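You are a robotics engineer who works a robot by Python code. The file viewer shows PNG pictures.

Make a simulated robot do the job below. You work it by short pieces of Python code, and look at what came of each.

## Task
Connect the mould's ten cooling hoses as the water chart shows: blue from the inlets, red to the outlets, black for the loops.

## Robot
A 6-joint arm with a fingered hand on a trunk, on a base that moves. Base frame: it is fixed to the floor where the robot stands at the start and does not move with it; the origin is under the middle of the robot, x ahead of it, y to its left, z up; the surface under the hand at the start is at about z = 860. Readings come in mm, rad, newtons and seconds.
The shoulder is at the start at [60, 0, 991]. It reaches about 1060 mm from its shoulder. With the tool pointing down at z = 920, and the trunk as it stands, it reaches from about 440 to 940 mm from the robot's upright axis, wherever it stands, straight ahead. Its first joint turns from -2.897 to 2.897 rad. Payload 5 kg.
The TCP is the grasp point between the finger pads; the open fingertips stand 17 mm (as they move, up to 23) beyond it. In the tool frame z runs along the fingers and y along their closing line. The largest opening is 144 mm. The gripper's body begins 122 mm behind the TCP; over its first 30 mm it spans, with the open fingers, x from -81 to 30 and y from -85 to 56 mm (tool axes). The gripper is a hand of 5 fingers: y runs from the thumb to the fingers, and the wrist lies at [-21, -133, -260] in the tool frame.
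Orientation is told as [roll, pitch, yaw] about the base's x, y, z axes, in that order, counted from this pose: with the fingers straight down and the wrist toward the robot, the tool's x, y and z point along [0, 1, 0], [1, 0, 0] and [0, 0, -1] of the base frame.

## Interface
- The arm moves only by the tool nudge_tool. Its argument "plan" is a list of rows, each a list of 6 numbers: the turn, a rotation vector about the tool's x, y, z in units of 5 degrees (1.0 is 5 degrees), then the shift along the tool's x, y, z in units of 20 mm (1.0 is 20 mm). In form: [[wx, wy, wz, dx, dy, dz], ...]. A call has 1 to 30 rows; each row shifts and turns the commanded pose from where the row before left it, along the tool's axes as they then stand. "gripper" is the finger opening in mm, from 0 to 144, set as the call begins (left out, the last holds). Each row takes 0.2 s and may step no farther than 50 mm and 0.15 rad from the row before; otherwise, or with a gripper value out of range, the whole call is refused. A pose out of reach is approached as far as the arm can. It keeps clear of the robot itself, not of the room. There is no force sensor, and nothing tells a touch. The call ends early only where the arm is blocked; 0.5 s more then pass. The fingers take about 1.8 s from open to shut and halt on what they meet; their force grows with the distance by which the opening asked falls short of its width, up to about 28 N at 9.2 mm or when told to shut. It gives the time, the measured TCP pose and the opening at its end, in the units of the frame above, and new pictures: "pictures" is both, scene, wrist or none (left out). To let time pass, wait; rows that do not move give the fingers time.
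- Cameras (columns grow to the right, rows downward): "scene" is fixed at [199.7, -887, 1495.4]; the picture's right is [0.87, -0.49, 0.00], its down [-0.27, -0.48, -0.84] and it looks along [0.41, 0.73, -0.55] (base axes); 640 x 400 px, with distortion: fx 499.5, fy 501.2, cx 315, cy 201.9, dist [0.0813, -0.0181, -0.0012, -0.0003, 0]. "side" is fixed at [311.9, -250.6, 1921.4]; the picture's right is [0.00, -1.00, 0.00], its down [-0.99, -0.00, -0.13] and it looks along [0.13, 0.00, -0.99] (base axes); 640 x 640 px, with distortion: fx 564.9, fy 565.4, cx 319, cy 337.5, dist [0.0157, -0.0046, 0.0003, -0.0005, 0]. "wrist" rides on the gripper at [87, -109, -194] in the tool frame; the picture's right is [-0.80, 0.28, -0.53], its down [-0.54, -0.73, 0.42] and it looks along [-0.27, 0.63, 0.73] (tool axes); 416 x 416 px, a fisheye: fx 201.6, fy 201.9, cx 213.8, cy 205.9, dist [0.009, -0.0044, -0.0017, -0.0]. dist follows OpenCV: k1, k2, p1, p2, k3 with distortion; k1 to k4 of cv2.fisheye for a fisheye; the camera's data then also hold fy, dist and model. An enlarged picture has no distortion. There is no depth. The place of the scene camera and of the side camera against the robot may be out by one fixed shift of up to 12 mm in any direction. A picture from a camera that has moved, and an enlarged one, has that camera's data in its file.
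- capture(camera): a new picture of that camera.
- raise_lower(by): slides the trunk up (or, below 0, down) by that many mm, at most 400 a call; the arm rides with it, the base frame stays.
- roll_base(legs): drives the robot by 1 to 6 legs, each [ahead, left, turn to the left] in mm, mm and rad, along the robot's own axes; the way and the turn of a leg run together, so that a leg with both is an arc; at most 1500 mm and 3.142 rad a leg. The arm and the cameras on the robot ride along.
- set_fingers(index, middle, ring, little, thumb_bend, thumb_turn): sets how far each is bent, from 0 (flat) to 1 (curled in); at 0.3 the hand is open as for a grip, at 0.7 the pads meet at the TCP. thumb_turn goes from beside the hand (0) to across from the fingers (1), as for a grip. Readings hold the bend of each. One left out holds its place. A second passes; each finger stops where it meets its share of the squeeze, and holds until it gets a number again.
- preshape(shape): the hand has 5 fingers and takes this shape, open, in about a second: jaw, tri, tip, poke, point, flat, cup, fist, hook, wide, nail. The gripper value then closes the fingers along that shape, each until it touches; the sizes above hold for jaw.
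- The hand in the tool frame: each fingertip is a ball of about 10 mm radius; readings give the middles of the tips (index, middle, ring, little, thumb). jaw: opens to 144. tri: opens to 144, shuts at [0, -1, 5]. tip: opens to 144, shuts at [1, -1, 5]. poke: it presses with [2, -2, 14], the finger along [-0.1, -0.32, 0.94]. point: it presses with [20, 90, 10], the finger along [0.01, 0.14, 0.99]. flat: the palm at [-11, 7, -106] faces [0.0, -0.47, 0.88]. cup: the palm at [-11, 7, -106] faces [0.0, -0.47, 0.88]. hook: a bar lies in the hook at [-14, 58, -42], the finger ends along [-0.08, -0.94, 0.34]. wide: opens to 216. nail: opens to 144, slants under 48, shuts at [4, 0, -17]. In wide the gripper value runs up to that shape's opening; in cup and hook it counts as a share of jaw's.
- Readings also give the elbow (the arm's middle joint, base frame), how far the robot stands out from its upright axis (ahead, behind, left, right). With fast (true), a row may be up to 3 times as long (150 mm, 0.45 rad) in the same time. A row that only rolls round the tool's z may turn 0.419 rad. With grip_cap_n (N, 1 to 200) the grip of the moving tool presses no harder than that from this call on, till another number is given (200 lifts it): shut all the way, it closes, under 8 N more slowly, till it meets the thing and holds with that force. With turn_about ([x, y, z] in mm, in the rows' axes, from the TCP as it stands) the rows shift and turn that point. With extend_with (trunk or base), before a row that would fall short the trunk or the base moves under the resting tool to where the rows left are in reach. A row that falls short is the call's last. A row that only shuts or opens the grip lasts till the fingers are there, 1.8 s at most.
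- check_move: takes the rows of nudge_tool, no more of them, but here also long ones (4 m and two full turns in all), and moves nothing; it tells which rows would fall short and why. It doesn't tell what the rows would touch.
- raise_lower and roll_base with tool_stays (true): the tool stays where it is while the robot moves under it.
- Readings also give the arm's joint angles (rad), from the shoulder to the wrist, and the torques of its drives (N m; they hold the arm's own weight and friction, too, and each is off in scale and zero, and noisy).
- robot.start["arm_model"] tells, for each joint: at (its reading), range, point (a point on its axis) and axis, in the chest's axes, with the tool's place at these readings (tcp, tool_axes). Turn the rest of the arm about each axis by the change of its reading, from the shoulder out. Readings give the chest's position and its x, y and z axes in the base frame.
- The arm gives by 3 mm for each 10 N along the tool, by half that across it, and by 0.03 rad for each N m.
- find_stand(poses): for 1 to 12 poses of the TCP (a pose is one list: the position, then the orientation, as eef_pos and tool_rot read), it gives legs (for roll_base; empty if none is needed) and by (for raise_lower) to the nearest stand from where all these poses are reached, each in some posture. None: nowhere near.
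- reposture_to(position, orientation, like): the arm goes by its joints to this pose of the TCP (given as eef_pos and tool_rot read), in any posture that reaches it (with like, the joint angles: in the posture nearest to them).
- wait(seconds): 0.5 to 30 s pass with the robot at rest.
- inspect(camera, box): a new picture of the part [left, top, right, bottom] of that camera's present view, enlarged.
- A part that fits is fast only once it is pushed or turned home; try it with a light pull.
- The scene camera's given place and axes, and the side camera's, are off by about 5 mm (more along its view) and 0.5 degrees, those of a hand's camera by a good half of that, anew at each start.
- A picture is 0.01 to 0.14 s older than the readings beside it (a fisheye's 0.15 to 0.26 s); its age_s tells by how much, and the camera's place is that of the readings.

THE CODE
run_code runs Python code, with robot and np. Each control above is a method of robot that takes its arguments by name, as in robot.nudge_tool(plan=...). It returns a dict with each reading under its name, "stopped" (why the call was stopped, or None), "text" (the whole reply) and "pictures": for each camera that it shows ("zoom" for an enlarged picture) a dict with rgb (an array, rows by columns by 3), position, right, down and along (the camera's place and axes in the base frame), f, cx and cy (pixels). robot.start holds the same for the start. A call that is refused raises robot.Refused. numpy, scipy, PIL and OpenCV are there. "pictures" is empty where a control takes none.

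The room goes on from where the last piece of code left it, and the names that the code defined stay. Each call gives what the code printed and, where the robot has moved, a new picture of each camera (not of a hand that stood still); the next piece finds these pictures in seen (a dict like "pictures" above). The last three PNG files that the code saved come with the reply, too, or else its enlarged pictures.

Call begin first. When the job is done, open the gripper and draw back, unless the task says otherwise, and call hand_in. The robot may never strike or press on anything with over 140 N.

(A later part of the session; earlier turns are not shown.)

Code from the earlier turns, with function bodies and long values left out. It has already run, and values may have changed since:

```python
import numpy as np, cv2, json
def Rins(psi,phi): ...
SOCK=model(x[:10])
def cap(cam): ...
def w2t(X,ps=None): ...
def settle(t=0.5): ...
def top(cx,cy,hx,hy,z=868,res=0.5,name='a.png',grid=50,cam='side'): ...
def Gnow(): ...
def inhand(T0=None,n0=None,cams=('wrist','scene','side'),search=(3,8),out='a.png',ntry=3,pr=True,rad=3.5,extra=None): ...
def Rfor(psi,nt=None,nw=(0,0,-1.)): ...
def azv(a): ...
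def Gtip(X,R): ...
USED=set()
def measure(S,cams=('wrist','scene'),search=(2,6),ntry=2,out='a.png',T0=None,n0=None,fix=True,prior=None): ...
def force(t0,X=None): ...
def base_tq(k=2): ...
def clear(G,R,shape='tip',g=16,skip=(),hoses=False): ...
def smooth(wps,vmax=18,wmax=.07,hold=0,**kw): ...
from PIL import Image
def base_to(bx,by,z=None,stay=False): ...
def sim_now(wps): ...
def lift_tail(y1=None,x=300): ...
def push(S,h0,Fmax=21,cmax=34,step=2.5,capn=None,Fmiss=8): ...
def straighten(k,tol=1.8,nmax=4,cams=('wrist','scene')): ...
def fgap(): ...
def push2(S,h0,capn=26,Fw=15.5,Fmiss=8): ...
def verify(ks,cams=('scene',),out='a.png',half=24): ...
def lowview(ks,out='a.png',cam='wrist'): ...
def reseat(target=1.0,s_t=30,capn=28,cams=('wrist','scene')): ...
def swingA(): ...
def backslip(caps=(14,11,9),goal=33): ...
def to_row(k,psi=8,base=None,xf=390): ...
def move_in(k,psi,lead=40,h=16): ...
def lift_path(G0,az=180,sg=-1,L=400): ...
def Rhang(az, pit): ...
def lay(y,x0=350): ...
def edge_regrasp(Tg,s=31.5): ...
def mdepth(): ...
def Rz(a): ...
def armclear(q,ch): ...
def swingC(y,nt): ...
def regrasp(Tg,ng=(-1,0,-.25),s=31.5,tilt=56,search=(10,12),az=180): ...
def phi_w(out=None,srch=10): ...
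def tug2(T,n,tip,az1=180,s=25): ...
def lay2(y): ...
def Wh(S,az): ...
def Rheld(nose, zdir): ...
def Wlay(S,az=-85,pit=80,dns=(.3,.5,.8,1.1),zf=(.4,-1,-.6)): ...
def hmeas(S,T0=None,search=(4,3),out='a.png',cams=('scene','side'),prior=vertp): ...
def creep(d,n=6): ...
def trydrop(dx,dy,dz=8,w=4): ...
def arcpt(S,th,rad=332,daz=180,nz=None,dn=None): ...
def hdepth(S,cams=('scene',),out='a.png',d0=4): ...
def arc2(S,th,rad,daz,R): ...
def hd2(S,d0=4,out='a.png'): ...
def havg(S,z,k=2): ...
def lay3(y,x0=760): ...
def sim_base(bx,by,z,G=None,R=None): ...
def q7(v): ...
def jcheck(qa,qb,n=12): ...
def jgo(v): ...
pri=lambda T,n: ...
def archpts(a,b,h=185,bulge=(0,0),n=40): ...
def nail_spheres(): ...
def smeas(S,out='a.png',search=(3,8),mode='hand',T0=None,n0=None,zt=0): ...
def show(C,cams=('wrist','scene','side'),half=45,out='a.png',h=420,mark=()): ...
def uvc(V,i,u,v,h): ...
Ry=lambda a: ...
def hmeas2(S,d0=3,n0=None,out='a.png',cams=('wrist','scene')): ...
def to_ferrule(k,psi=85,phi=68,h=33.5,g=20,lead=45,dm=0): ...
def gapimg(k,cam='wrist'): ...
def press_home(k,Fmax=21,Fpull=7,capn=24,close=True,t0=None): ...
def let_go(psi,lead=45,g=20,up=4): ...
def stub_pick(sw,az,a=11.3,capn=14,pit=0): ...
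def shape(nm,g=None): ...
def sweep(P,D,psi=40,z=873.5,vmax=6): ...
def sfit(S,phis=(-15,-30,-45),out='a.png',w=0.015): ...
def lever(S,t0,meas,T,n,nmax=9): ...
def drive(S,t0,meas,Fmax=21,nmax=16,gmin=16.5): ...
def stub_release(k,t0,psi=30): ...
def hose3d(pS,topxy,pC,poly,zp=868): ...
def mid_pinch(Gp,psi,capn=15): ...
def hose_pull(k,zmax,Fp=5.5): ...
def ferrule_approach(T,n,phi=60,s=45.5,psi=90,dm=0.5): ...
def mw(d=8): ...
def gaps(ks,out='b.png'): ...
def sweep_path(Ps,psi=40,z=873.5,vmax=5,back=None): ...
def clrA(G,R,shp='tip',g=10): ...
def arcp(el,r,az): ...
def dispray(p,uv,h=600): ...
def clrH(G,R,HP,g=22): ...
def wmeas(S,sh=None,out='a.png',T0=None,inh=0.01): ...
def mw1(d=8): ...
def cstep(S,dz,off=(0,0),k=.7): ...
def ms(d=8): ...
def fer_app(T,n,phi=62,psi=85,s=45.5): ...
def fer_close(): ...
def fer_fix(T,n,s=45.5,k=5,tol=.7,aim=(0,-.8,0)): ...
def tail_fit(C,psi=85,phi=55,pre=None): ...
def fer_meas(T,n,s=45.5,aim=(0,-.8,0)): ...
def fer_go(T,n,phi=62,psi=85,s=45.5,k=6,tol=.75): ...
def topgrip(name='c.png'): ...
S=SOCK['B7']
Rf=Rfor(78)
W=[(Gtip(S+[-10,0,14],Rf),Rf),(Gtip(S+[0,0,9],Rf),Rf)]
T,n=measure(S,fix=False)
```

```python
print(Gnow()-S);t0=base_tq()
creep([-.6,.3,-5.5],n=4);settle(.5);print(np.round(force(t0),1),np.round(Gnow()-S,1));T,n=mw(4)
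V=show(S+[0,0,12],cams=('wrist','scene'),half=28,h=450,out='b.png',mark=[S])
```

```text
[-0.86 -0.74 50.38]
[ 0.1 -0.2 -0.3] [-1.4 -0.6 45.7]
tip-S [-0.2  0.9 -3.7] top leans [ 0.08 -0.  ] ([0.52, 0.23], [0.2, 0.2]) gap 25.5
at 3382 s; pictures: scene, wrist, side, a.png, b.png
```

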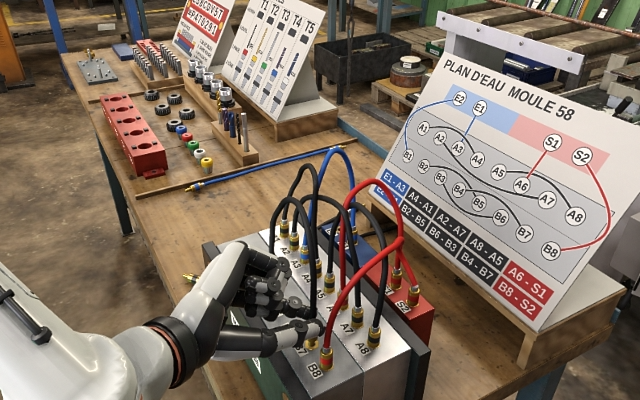

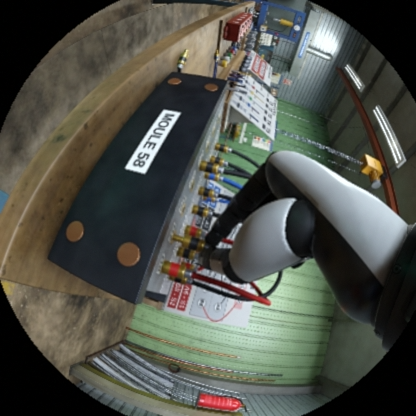

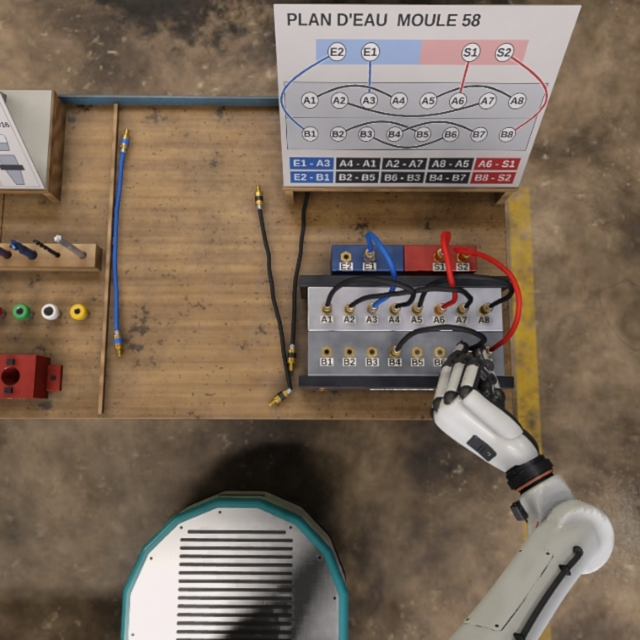

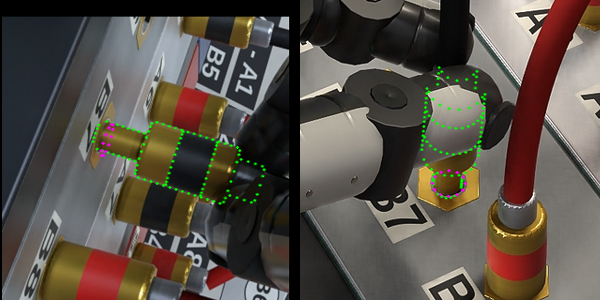

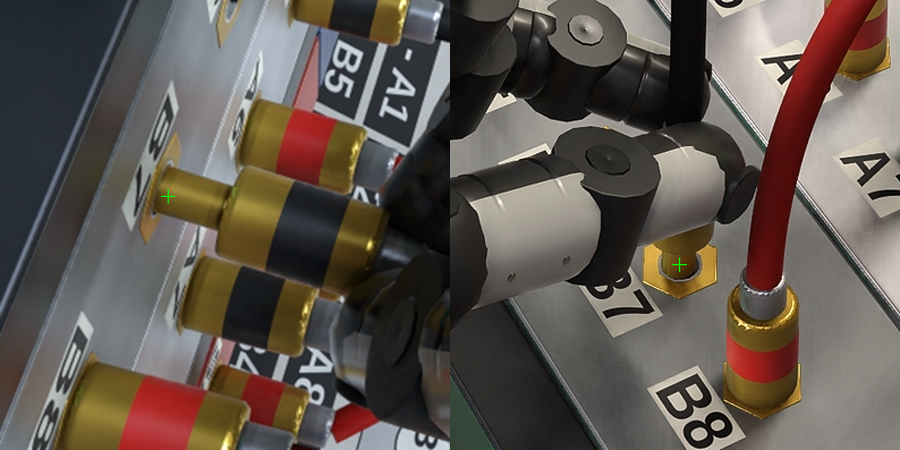

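```python
for i in range(7):
    F=cstep(S,-1.9,off=(-1,-.3),k=.4)
    if F[2]>9 or fgap()<21: break
T,n=mw(8)
V=show(S+[0,0,14],cams=('wrist','scene'),half=28,h=450,out='b.png',mark=[S])
```

```text
F [0.1 0.1 1.8] G [-1.  -1.1 43.6] gap 25.5
F [ 0.7 -0.4  2.9] G [-0.4 -0.1 42.1] gap 25.5
F [ 0.2 -0.1  4.8] G [-1.1 -0.6 41.1] gap 25.5
F [ 0.3 -0.2  3.8] G [-1.7 -0.7 39.7] gap 25.5
F [ 0.5 -0.   4.9] G [-1.6 -0.6 39.3] gap 25.5
F [ 0.7 -0.1  7.5] G [-1.2 -3.1 39.7] gap 24.3
F [0.6 0.1 8.5] G [-0.1 -1.3 36.8] gap 24.3
tip-S [ 0.8  0.2 -9.6] top leans [ 0.01 -0.02] ([0.37, 0.2], [0.3, 0.3]) gap 24.3
at 3392 s; pictures: scene, wrist, side, a.png, b.png
```

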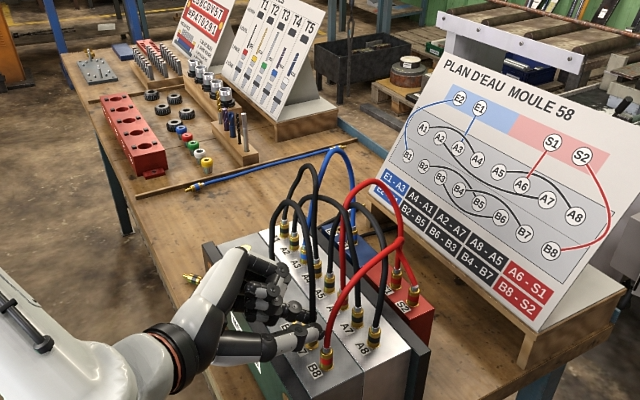

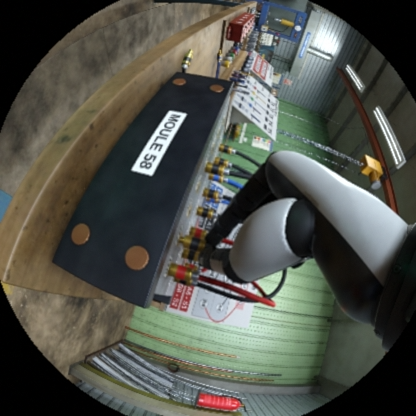

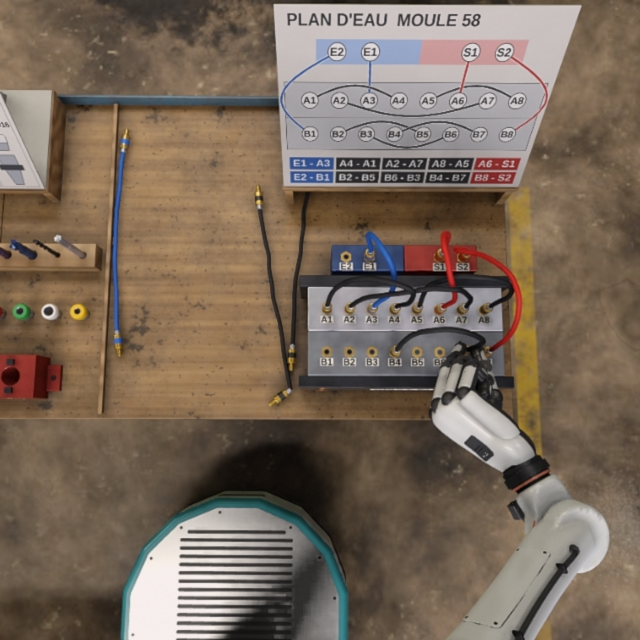

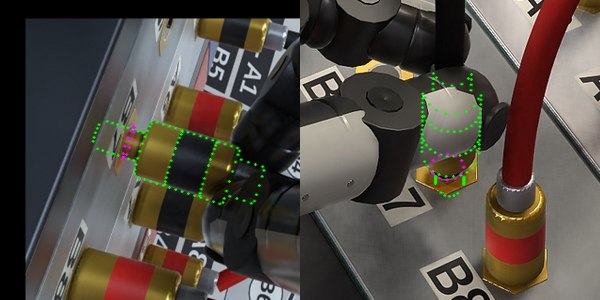

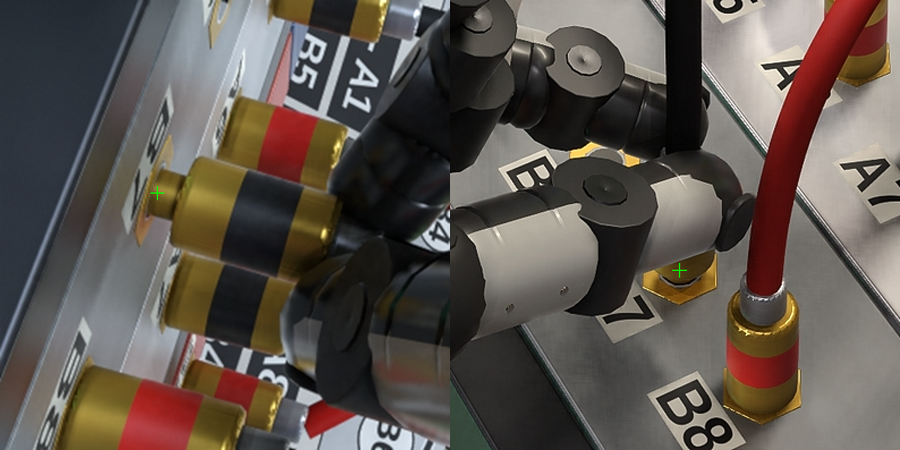

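```python
def home2(k,t0,off=(0,0)):
    S=SOCK[k]
    for i in range(9):
        F=cstep(S,-1.9,off=off,k=.3)
        if F[2]>18 or fgap()<20: break
    if fgap()>=20 and Gnow()[2]-S[2]<34: press_home(k,Fmax=20,close=False,t0=t0);return True
    print('NOT HOME');return False
ok=home2('B7',t0,off=(-.5,-.5))
```

```text
F [ 1.1  0.4 10.6] G [-1.   0.2 35.8] gap 26.1
F [ 1.5  0.8 12.4] G [-1.   0.3 36.3] gap 26.6
F [ 0.6  1.  13.6] G [-0.7 -0.1 36. ] gap 26.6
F [ 1.1  1.4 11.3] G [-1.1 -0.7 31.9] gap 26.6
F [-0.3  0.5 14.6] G [-1.5 -0.5 31.6] gap 26.6
F [-1.   0.1 16.5] G [-1.5 -0.5 31.5] gap 26.6
F [-2.1  1.7 20.2] G [-1.7 -0.6 30.8] gap 26.6
25/31.3/g26 UP 19/30.7/g26 13/31.0/g26 5/31.3/g26 0/31.5/g26 -4/31.9/g26 -12/32.9/g24
at 3409 s; pictures: scene, wrist, side, a.png
```

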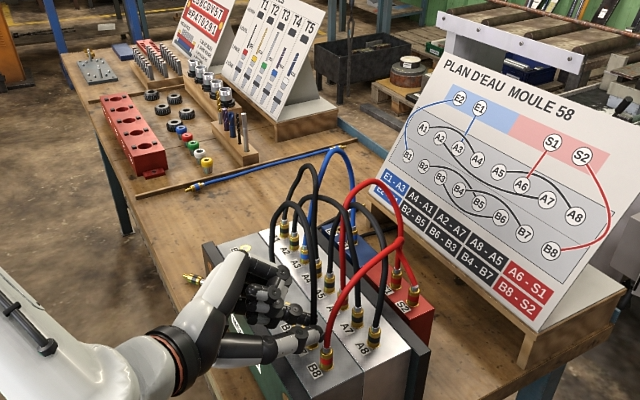

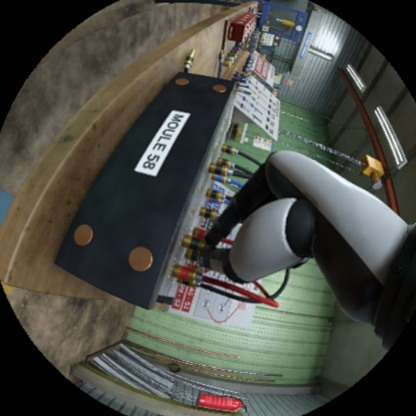

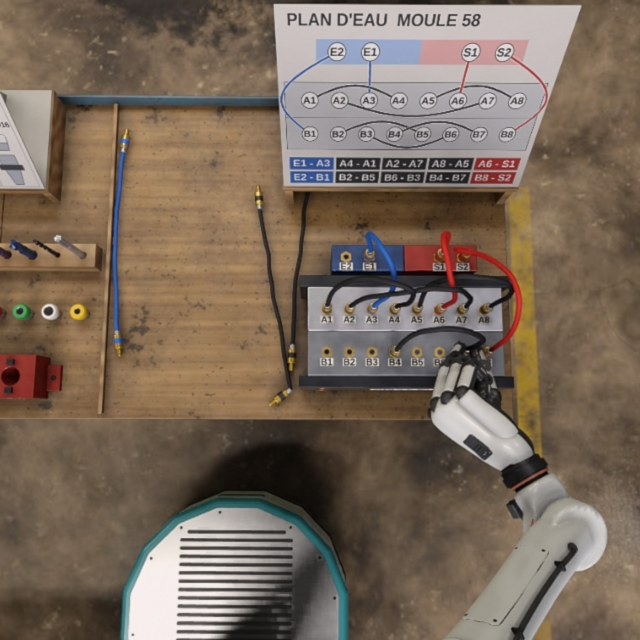

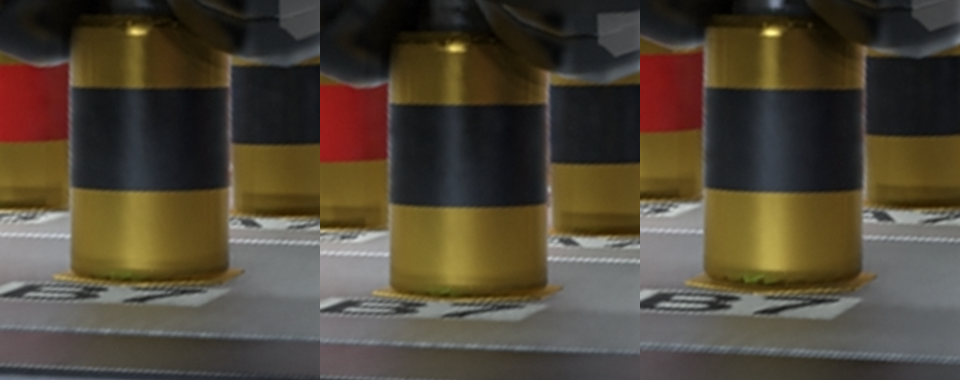

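```python
let_go(78,60,g=16,up=8);USED.add('B7')
V=to_ferrule('B4',psi=85,phi=66,lead=55)
press_home('B4',Fmax=20)
let_go(85,60,up=8)
```

```text
{'mould': 23, 'A3': 52, 'A4': 53}
sim margin 0.81 s6 1.55 [ 0.91  0.77  1.61 -1.32 -1.55 -0.06]
err [ 0.64  0.02 -0.33] [-0.47  0.69 33.93]
4/33.5/g26 10/31.5/g25 13/31.1/g25 19/31.6/g24 22/31.4/g24 UP 15/31.7/g24 9/32.0/g25 1/32.4/g25 -5/31.9/g25 -11/33.1/g25
at 3439 s; pictures: scene, wrist, side, a.png
```

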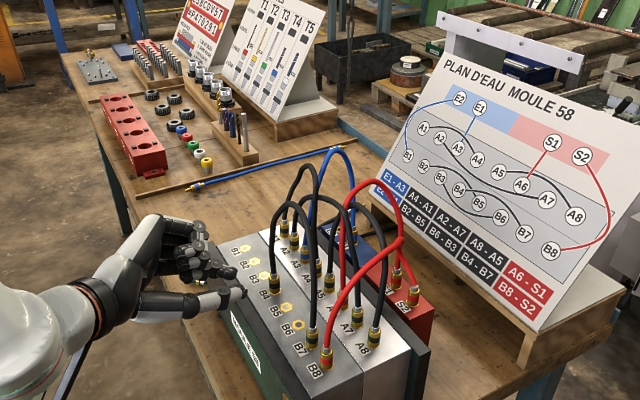

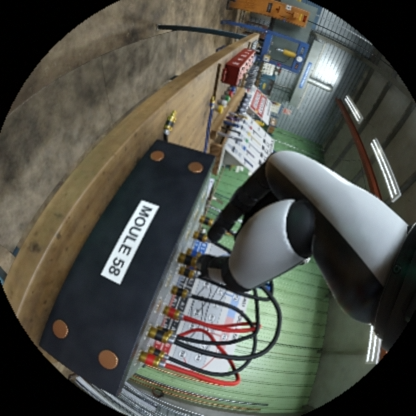

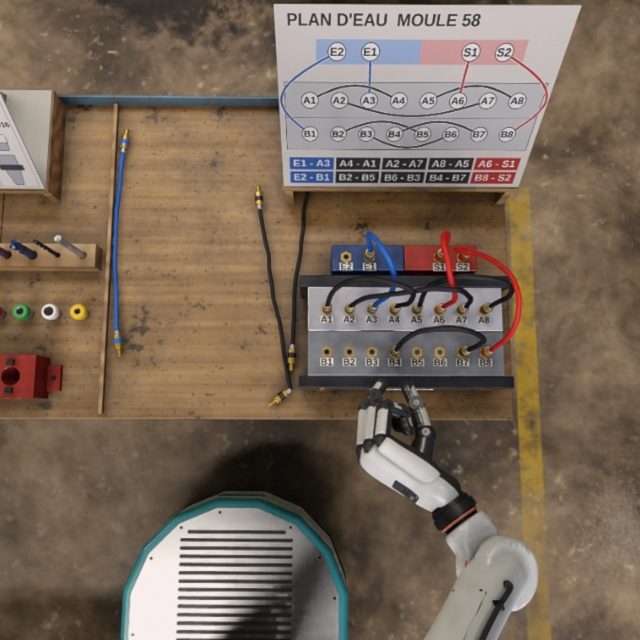

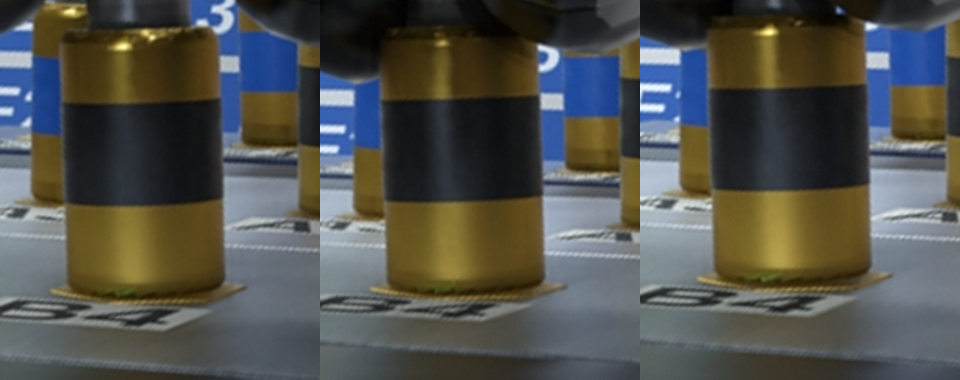

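```python
W=[(np.array([310,-360,1080.]),Rins(78,45)),(np.array([290,-200,1160.]),Rins(55,5))];assert sim_now(W);smooth(W,vmax=28,wmax=.08)
base_to(-50,-20,1140);shape('poke')
W=[(np.array([560,-110,1060.]),Rins(45,0))];assert sim_now(W);print(clrA(*W[0]));smooth(W,vmax=28,wmax=.08)
print(clear(np.array([660,-174,868.]),Rins(55,0),'tip',10),clrA(np.array([660,-174,868.]),Rins(55,0)),clear(np.array([660,-174,868.]),Rins(40,0),'tip',10))
```

```text
sim margin 0.52 s6 1.38 [ 0.6   0.12  1.79 -2.03 -1.47  1.73]
base [-49.7, -13.9, 0.008] None [0.607, 0.12, 0.0, 1.78, -2.028, -1.471, 1.737]
chest [-46.8, -15.5, 1142.1] G [ 486.72 -179.16 1124.42] q [ 0.61  0.12  1.78 -2.03 -1.47  1.73]
sim margin 0.58 s6 1.17 [ 0.41  0.25  1.76 -2.09 -1.17  1.9 ]
{'A1': (117, 208), 'A2': (151, 208), 'A3': (180, 308)}
{'chart': -8, 'stand': -7, 'table': 4} {'E1': (0, 171), 'A1': (47, 107), 'A2': (58, 171)} {'stand': -12, 'chart': -11, 'table': 4}
at 3451 s; pictures: scene, wrist, side
```

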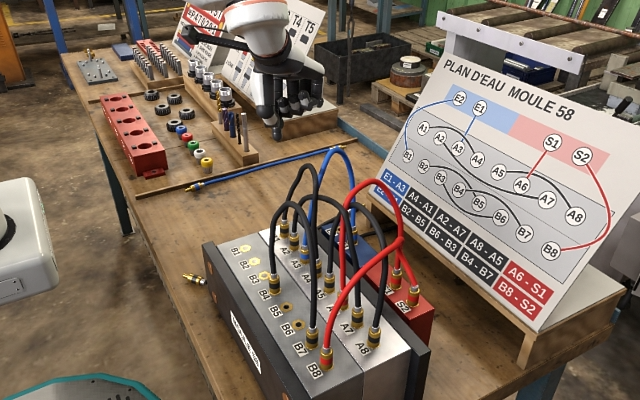

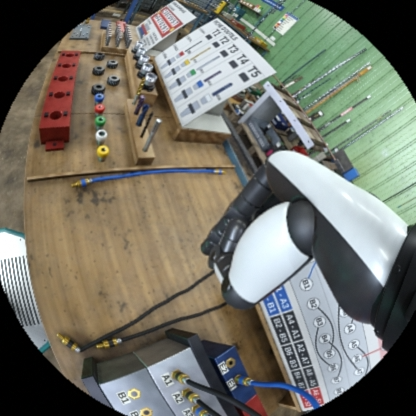

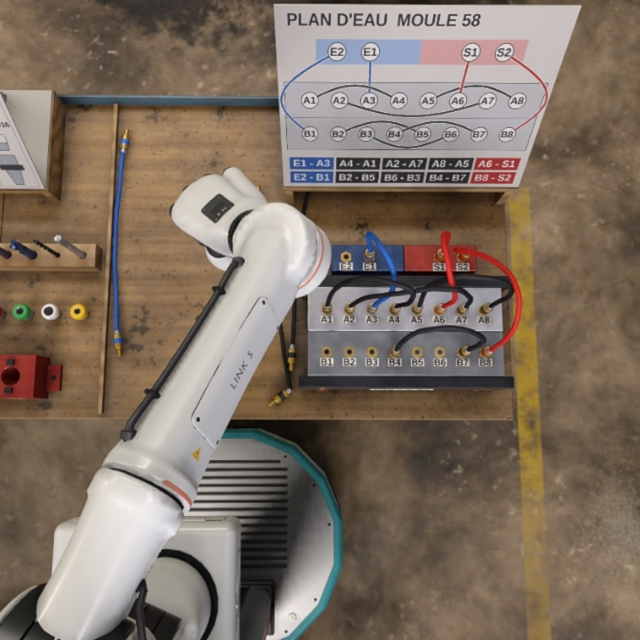

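```python
P=(622,-183);c=clear(np.array([P[0],P[1],865.]),Rins(40,0),'tip',10);print(c,clrA(np.array([P[0],P[1],865.]),Rins(40,0)))
assert min(v for k,v in c.items() if k!='table')>8
sweep(P,(0,85),psi=40)
W=[(np.array([540,60,1080.]),Rins(50,0))];assert sim_now(W);smooth(W,vmax=30,wmax=.08);settle()
pS=top(580,-110,260,170,res=.6)
```

```text
{'table': 2, 'mould': 15, 'chart': 23} {'A1': (-7, 168), 'A2': (-3, 168), 'E1': (19, 168)}
sim margin 0.78 s6 0.77 [ 0.35  0.63  1.74 -1.95 -0.77  1.53]
[ 621.44 -184.27  873.8 ] [ 0.4 -0.3  0.4]
[ 0.4 -0.3  2.6]
sim margin 0.50 s6 0.91 [ 0.09  0.1   1.9  -2.17 -1.01  2.06]
at 3466 s; pictures: scene, wrist, side, a.png
```

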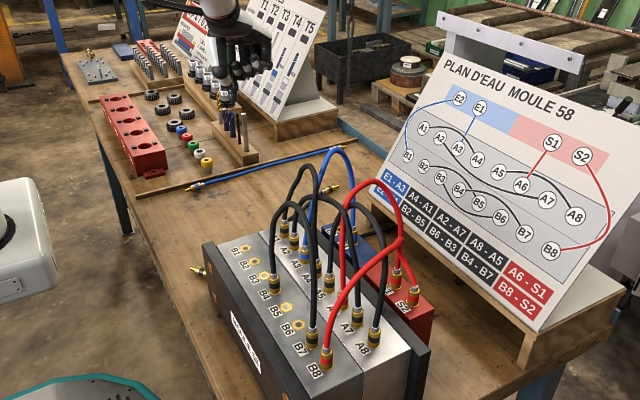

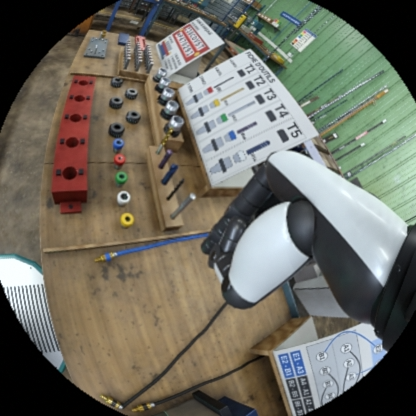

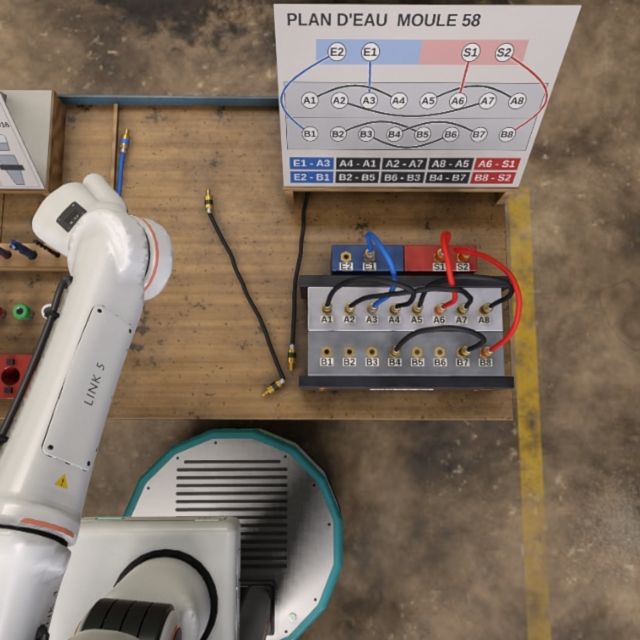

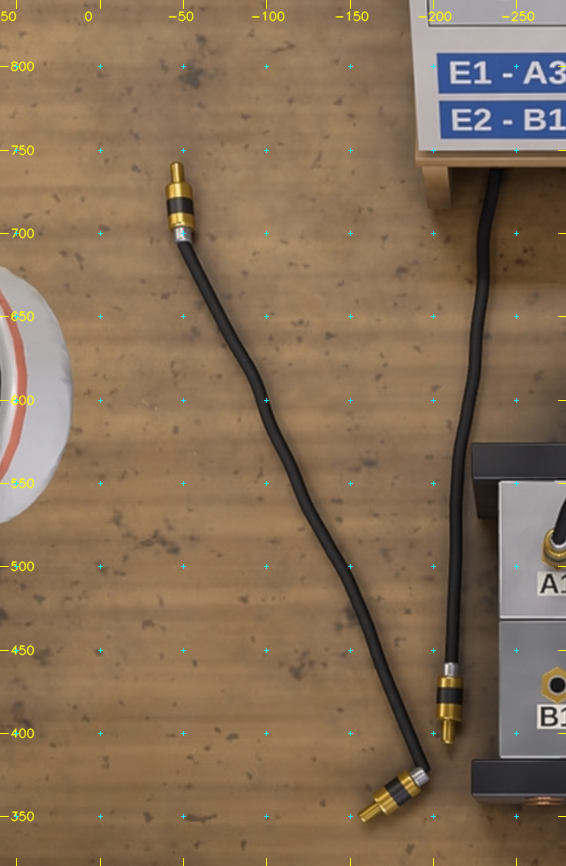

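```python
shape('nail',22)
pS=top(690,-60,60,60,res=.2,grid=20)
for az in (20,27):
    R=Rhang(az,5);P=np.array([685,-56,868.]);print(az,sim_now([(P+[-10,0,110],R),(P,R),(P+[0,0,80],R)]),clear(P,R,'tip',24))
```

```text
sim margin 0.39 s6 1.13 [ 0.23  1.11  0.74 -1.92 -1.97  1.55]
20 True {'table': -26, 'chart': 14, 'stand': 67}
sim margin 0.24 s6 1.15 [ 0.22  1.19  0.59 -1.85 -2.14  1.59]
27 True {'table': -26, 'chart': 4, 'stand': 68}
at 3470 s; pictures: scene, wrist, side, a.png
```

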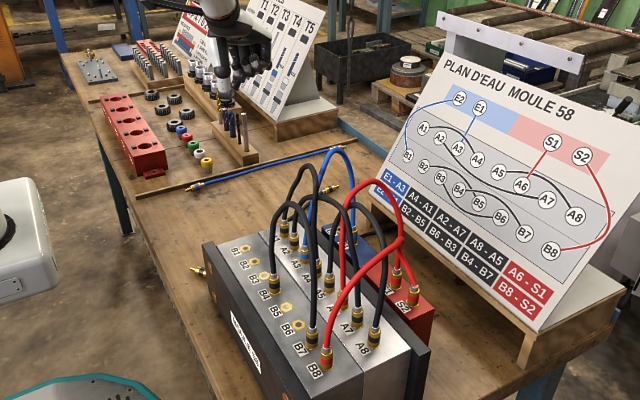

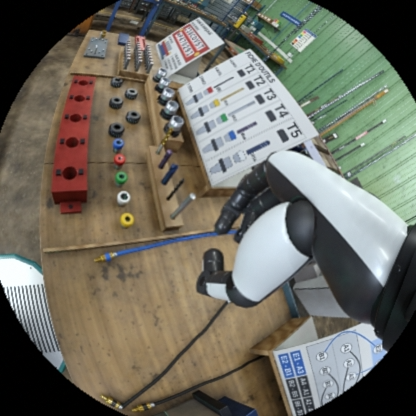

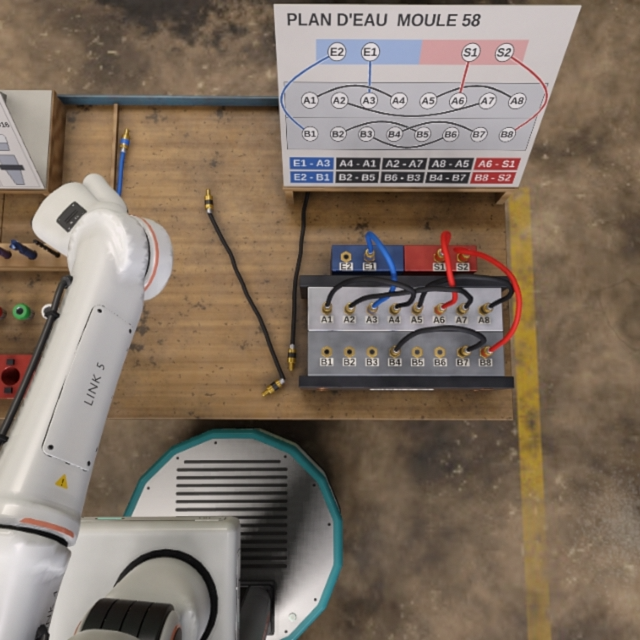

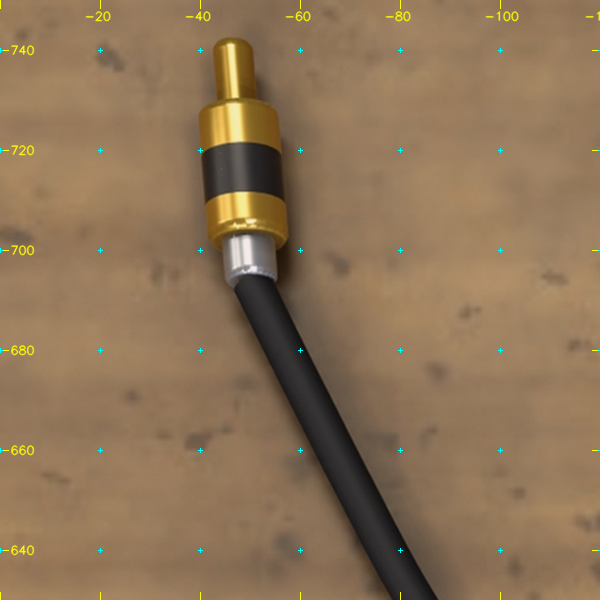

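```python
print(clear(np.array([684,-55.4,868.]),Rhang(21,8),'tip',24))
P=np.array([694.2,-50.4])-11.3*azv(26.5)[:2];V=stub_pick(P+11.3*azv(21)[:2],21,pit=8)
```

```text
{'table': -26, 'chart': 22, 'stand': 67}
sim margin 0.49 s6 1.13 [ 0.24  1.16  0.84 -2.   -1.77  1.31]
[{'table': 84, 'chart': 84, 'stand': 110}, {'table': 14, 'chart': 42, 'stand': 81}]
down 7 [683.66 -54.53 871.4 ] [-0.63 -0.33  5.81]
closed w 2.1 lifted w 1.2
gap 23.671290628100532
gap 22.932291643008554
at 3487 s; pictures: scene, wrist, side, b.png
```

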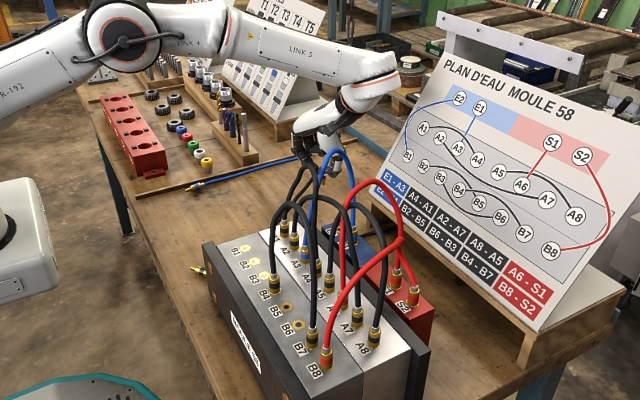

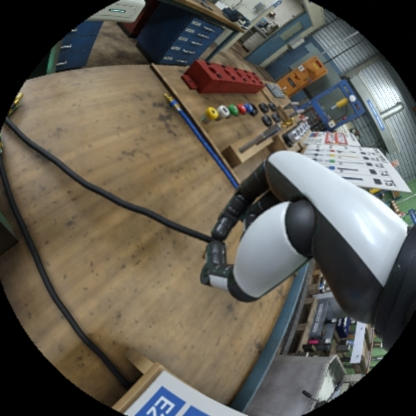

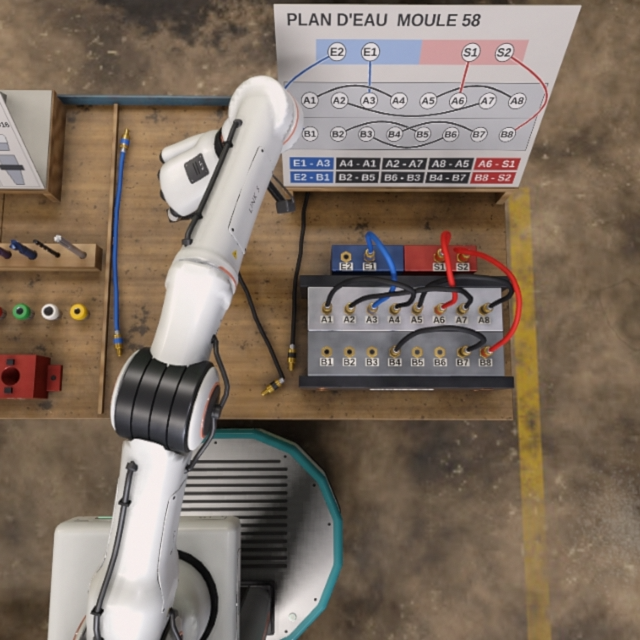

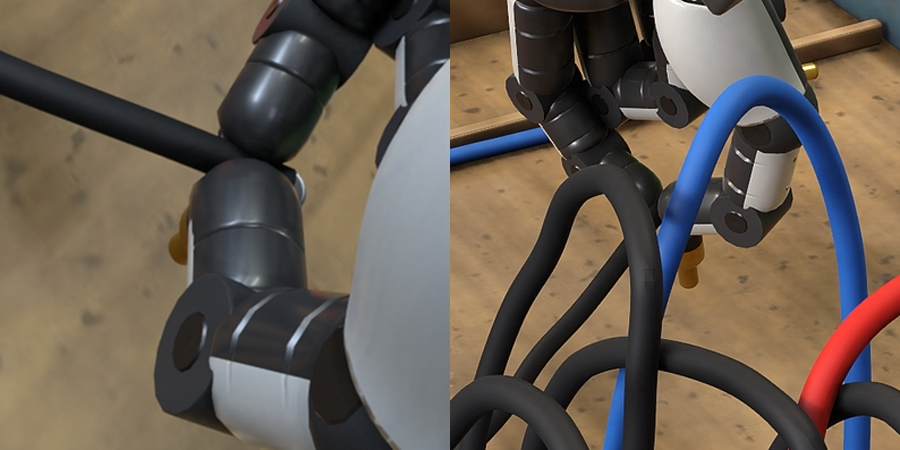

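```python
S=SOCK['B3']
for ps in (10,20,30,40):
    for ph in (-14,-10,-5):
        R=Rins(ps,ph);G=S+[0,0,28.5]+11.5*azv(ps+100)
        print(ps,ph,{k:v for k,v in clear(G,R,'tip',10).items() if k!='mould'},clrA(G,R))
```

```text
10 -14 {'B4': 7, 'A3': 18} {'B4': (-16, 151), 'A4': (0, 102), 'A3': (4, 103)}
10 -10 {'B4': 10, 'A3': 19} {'B4': (-21, 155), 'A4': (0, 106), 'A3': (1, 106)}
10 -5 {'B4': 14, 'A3': 20} {'B4': (-16, 159), 'A3': (0, 108), 'A4': (3, 111)}
20 -14 {'B4': 11, 'A4': 15} {'B4': (-16, 151), 'A4': (-6, 102), 'A3': (-3, 103)}
20 -10 {'B4': 13, 'A3': 17} {'B4': (-23, 155), 'A3': (-3, 106), 'A4': (-2, 106)}
20 -5 {'B4': 17, 'A3': 18} {'B4': (-18, 159), 'A3': (0, 108), 'A4': (4, 118)}
30 -14 {'B4': 15, 'A4': 15} {'B4': (-13, 153), 'A4': (-5, 105), 'A3': (-4, 103)}
30 -10 {'A3': 17, 'B4': 17} {'B4': (-18, 155), 'A4': (-8, 111), 'A3': (0, 106)}
30 -5 {'A3': 20, 'B4': 20} {'B4': (-17, 159), 'A4': (-7, 118), 'A3': (-1, 111)}
40 -14 {'A3': 10, 'A4': 13} {'A4': (-16, 95), 'B4': (-12, 153), 'A3': (-7, 102)}
40 -10 {'A3': 13, 'B4': 17} {'A4': (-13, 111), 'B4': (-12, 155), 'A3': (-9, 106)}
40 -5 {'A3': 16, 'B4': 17} {'B4': (-14, 159), 'A3': (-7, 111), 'A4': (-6, 118)}
at 3487 s; pictures: none, as the robot has not moved
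```

```python
R15=Rins(20,-12);Gs=Gtip(S+[0,20,30],R15)
W=[(np.array([645,-40,1000.]),Rins(92,2)),(np.array([580,-50,1110.]),Rins(72,0)),(np.array([510,-80,1200.]),Rins(45,-4)),(np.array([445,-130,1205.]),R15)]
W2=[(np.array([420,-220,1160.]),R15),(np.array([405,-285,1100.]),R15),(Gs,R15)]
assert sim_now(W+W2+[(Gs-[0,20,45],R15)]);print([clear(*w,'tip',10) for w in W[:2]])
smooth(W,vmax=14,wmax=.05);settle(1);print(fgap());Image.fromarray(cap('scene')['rgb']).save('b.png')
assert fgap()>18.6
smooth(W2,vmax=10,wmax=.05);settle(2)
T,n=sfit(S)
```

```text
sim margin 0.28 s6 1.28 [ 0.97  0.4   1.82 -2.   -1.28  1.82]
[{'table': 106, 'chart': 134, 'stand': 147}, {'mould': 190, 'chart': 206, 'rack': 213}]
20.152171098916366
tip-S [ 8.  25.  32.7] top leans [-0.23  0.08] [0.64] swivel tool [ -4.4   1.1 -18.4] phi -20.7 gap 20.8
at 3506 s; pictures: scene, wrist, side, b.png, a.png
```

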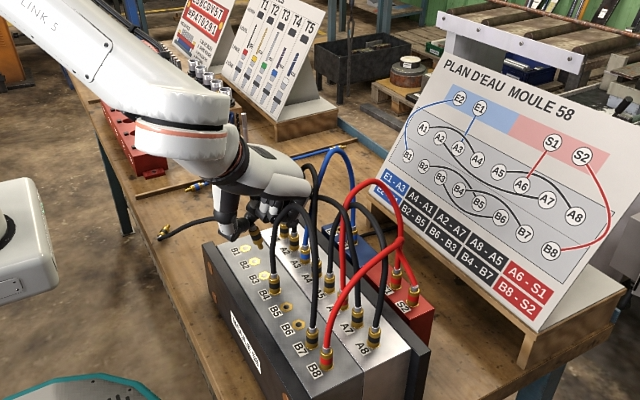

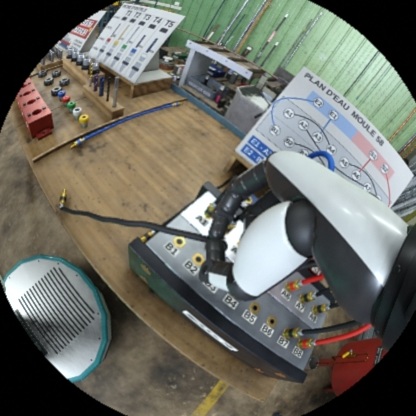

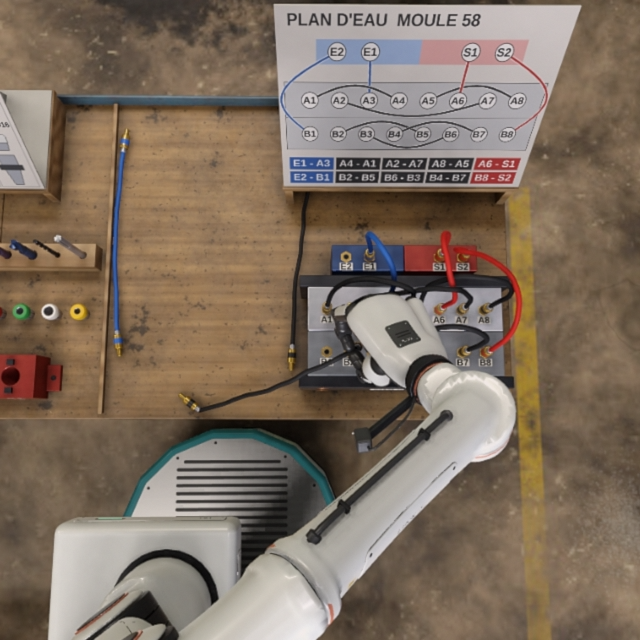

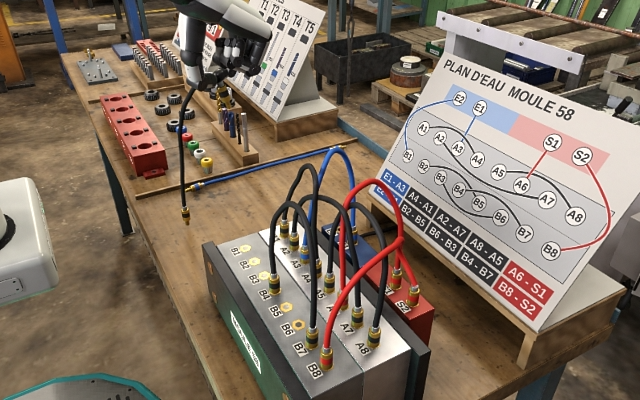

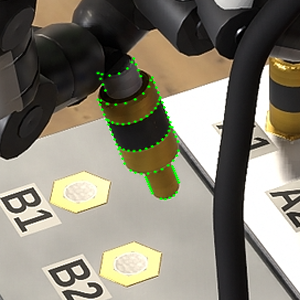

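```python
SW=w2t(T-48*n)
creep(S+[0,0,9]-T,n=10);settle(.8);T,n=sfit(S);SW=w2t(T-48*n)
creep(S+[0,0,2.5]-T,n=4);settle(.8);T,n=smeas(S)
V=show(S+[0,0,18],cams=('wrist','scene'),half=40,h=450,out='b.png');print(Gnow()-S)
```

```text
tip-S [0.2 1.1 9.2] top leans [-0.23  0.07] [0.65] swivel tool [ -3.    0.6 -18.4] phi -19.9 gap 20.8
tip-S [ 0.1 -1.2  3.6] top leans [-0.24  0.08] [0.65] swivel tool [ -4.5   1.  -18.7] phi -20.7 gap 20.8
[-17.07  13.    51.45]
at 3511 s; pictures: scene, wrist, side, a.png, b.png
```

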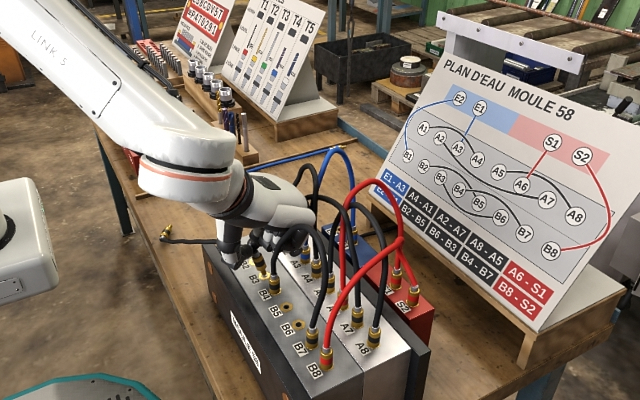

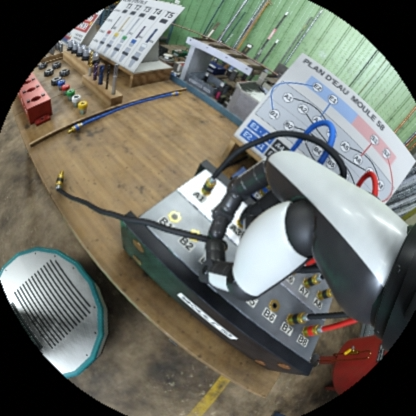

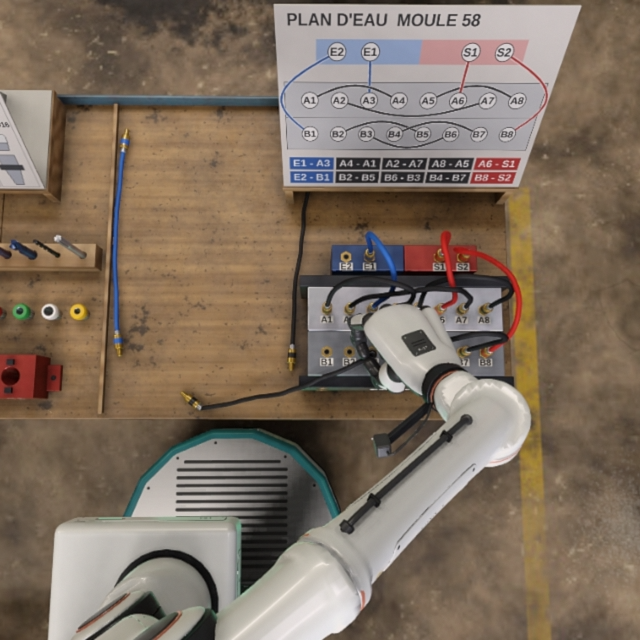

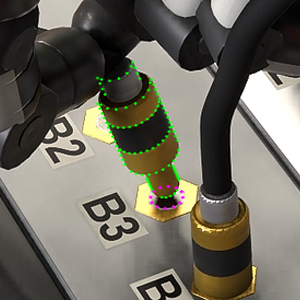

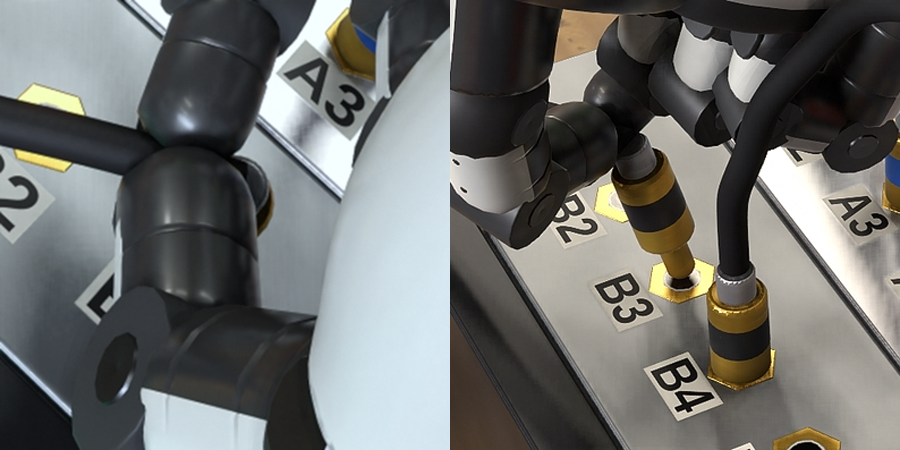

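```python
creep([0,.8,-1.5],n=2);settle(.5);t0=base_tq();T,n=smeas(S)
creep(np.r_[(S-T)[:2]*.7+[.5,-.2],S[2]-T[2]-2.9],n=4);settle(.6);print(np.round(force(t0),1))
T,n=smeas(S,mode='hole',search=(3,8),T0=S+[0,0,-3])
V=show(S+[0,0,14],cams=('scene',),half=30,h=500,out='b.png');print(Gnow()-S)
```

```text
tip-S [-0.1  0.   1.7] top leans [-0.24  0.08] [0.66] swivel tool [ -4.    0.8 -18.4] phi -21.0 gap 20.8
[-0.7 -0.1  3.7]
tip-S [ 0.1 -0.  -2.2] top leans [-0.22  0.08] [0.66] swivel tool [ -4.1   1.3 -18.1] phi -20.4 gap 20.8
[-16.47  13.65  46.35]
at 3515 s; pictures: scene, wrist, side, a.png, b.png
```

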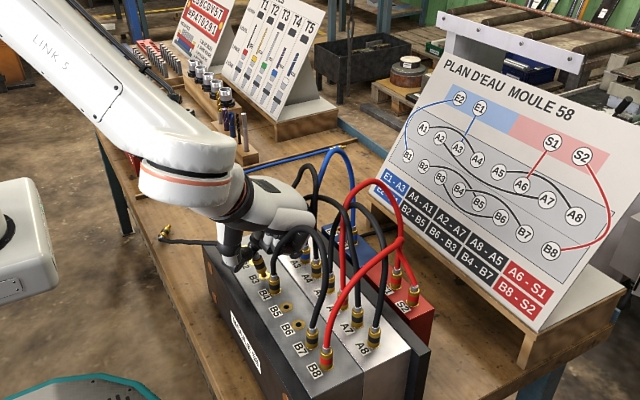

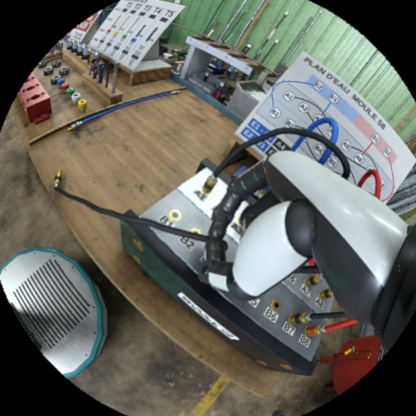

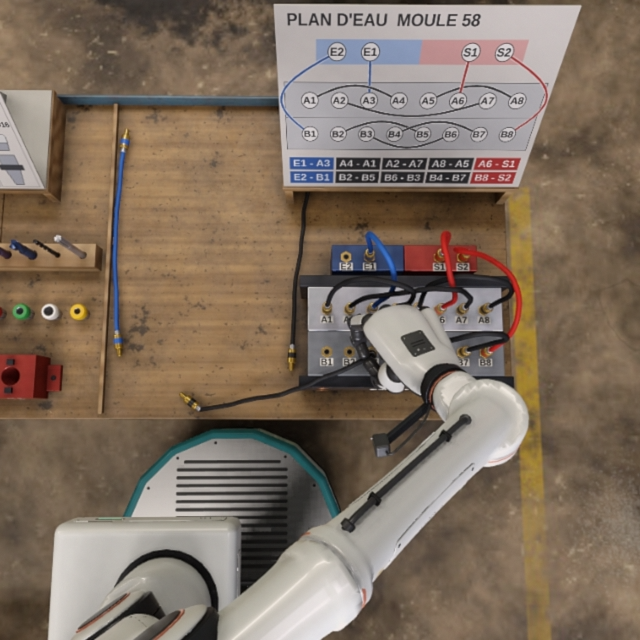

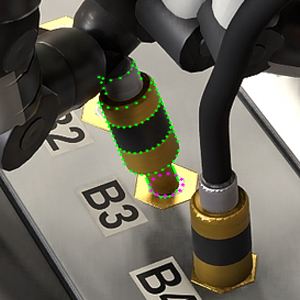

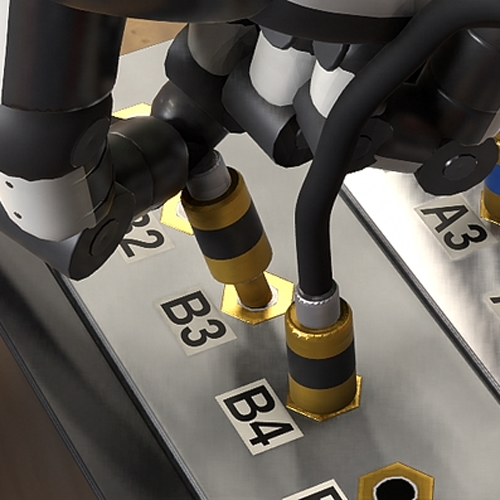

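```python
T,n=lever(S,t0,lambda:smeas(S,mode='hole',search=(3,8),T0=S+[0,0,-4]),T,n)
V=show(S+[0,0,14],cams=('wrist','scene'),half=35,h=450,out='b.png');print(Gnow()-S)
```

```text
F [-1.1  0.7  3.2] G [-12.2  10.9  46. ] tip-S [ 0.   0.  -2.4] top leans [-0.14  0.05] [0.65] swivel tool [ -2.5   0.3 -18.1] phi -16.8 gap 19.7
F [-2.4  1.8  4.7] G [-8.6 10.8 46.4] tip-S [ 0.   0.  -2.9] top leans [-0.05 -0.01] [0.62] swivel tool [ -5.4   0.2 -18.3] phi -11.7 gap 19.7
F [-1.9  1.3  3.9] G [-6.7 10.7 43.8] tip-S [ 0.  -0.1 -5.8] top leans [0.   0.02] [0.6] swivel tool [ -3.9   1.2 -17.7] phi -12.6 gap 19.7
F [-1.6  1.7  4.7] G [-6.1 10.5 42.8] tip-S [ 0.  -0.  -6.4] top leans [-0. -0.] [0.58] swivel tool [ -4.4   0.1 -18.2] phi -11.5 gap 19.7
F [-1.5  1.4  6.5] G [-6.3  9.9 40.9] tip-S [ 0.1  0.1 -6.7] top leans [-0.02 -0.02] [0.56] swivel tool [ -4.5  -0.2 -19.5] phi -10.6 gap 20.3
F [-3.   1.7  9.4] G [-5.2 11.6 41.4] tip-S [ 0.   0.1 -6.8] top leans [ 0.   -0.02] [0.53] swivel tool [ -5.3  -0.6 -19.8] phi -10.1 gap 19.2
F [-1.7  0.1  8.1] G [-5.8 12.3 39.1] tip-S [-0.1  0.1 -7.3] top leans [ 0.01 -0.02] [0.5] swivel tool [ -5.4   0.3 -21.1] phi -10.3 gap 18.7
[-5.81 12.3  39.07]
at 3526 s; pictures: scene, wrist, side, a.png, b.png
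```

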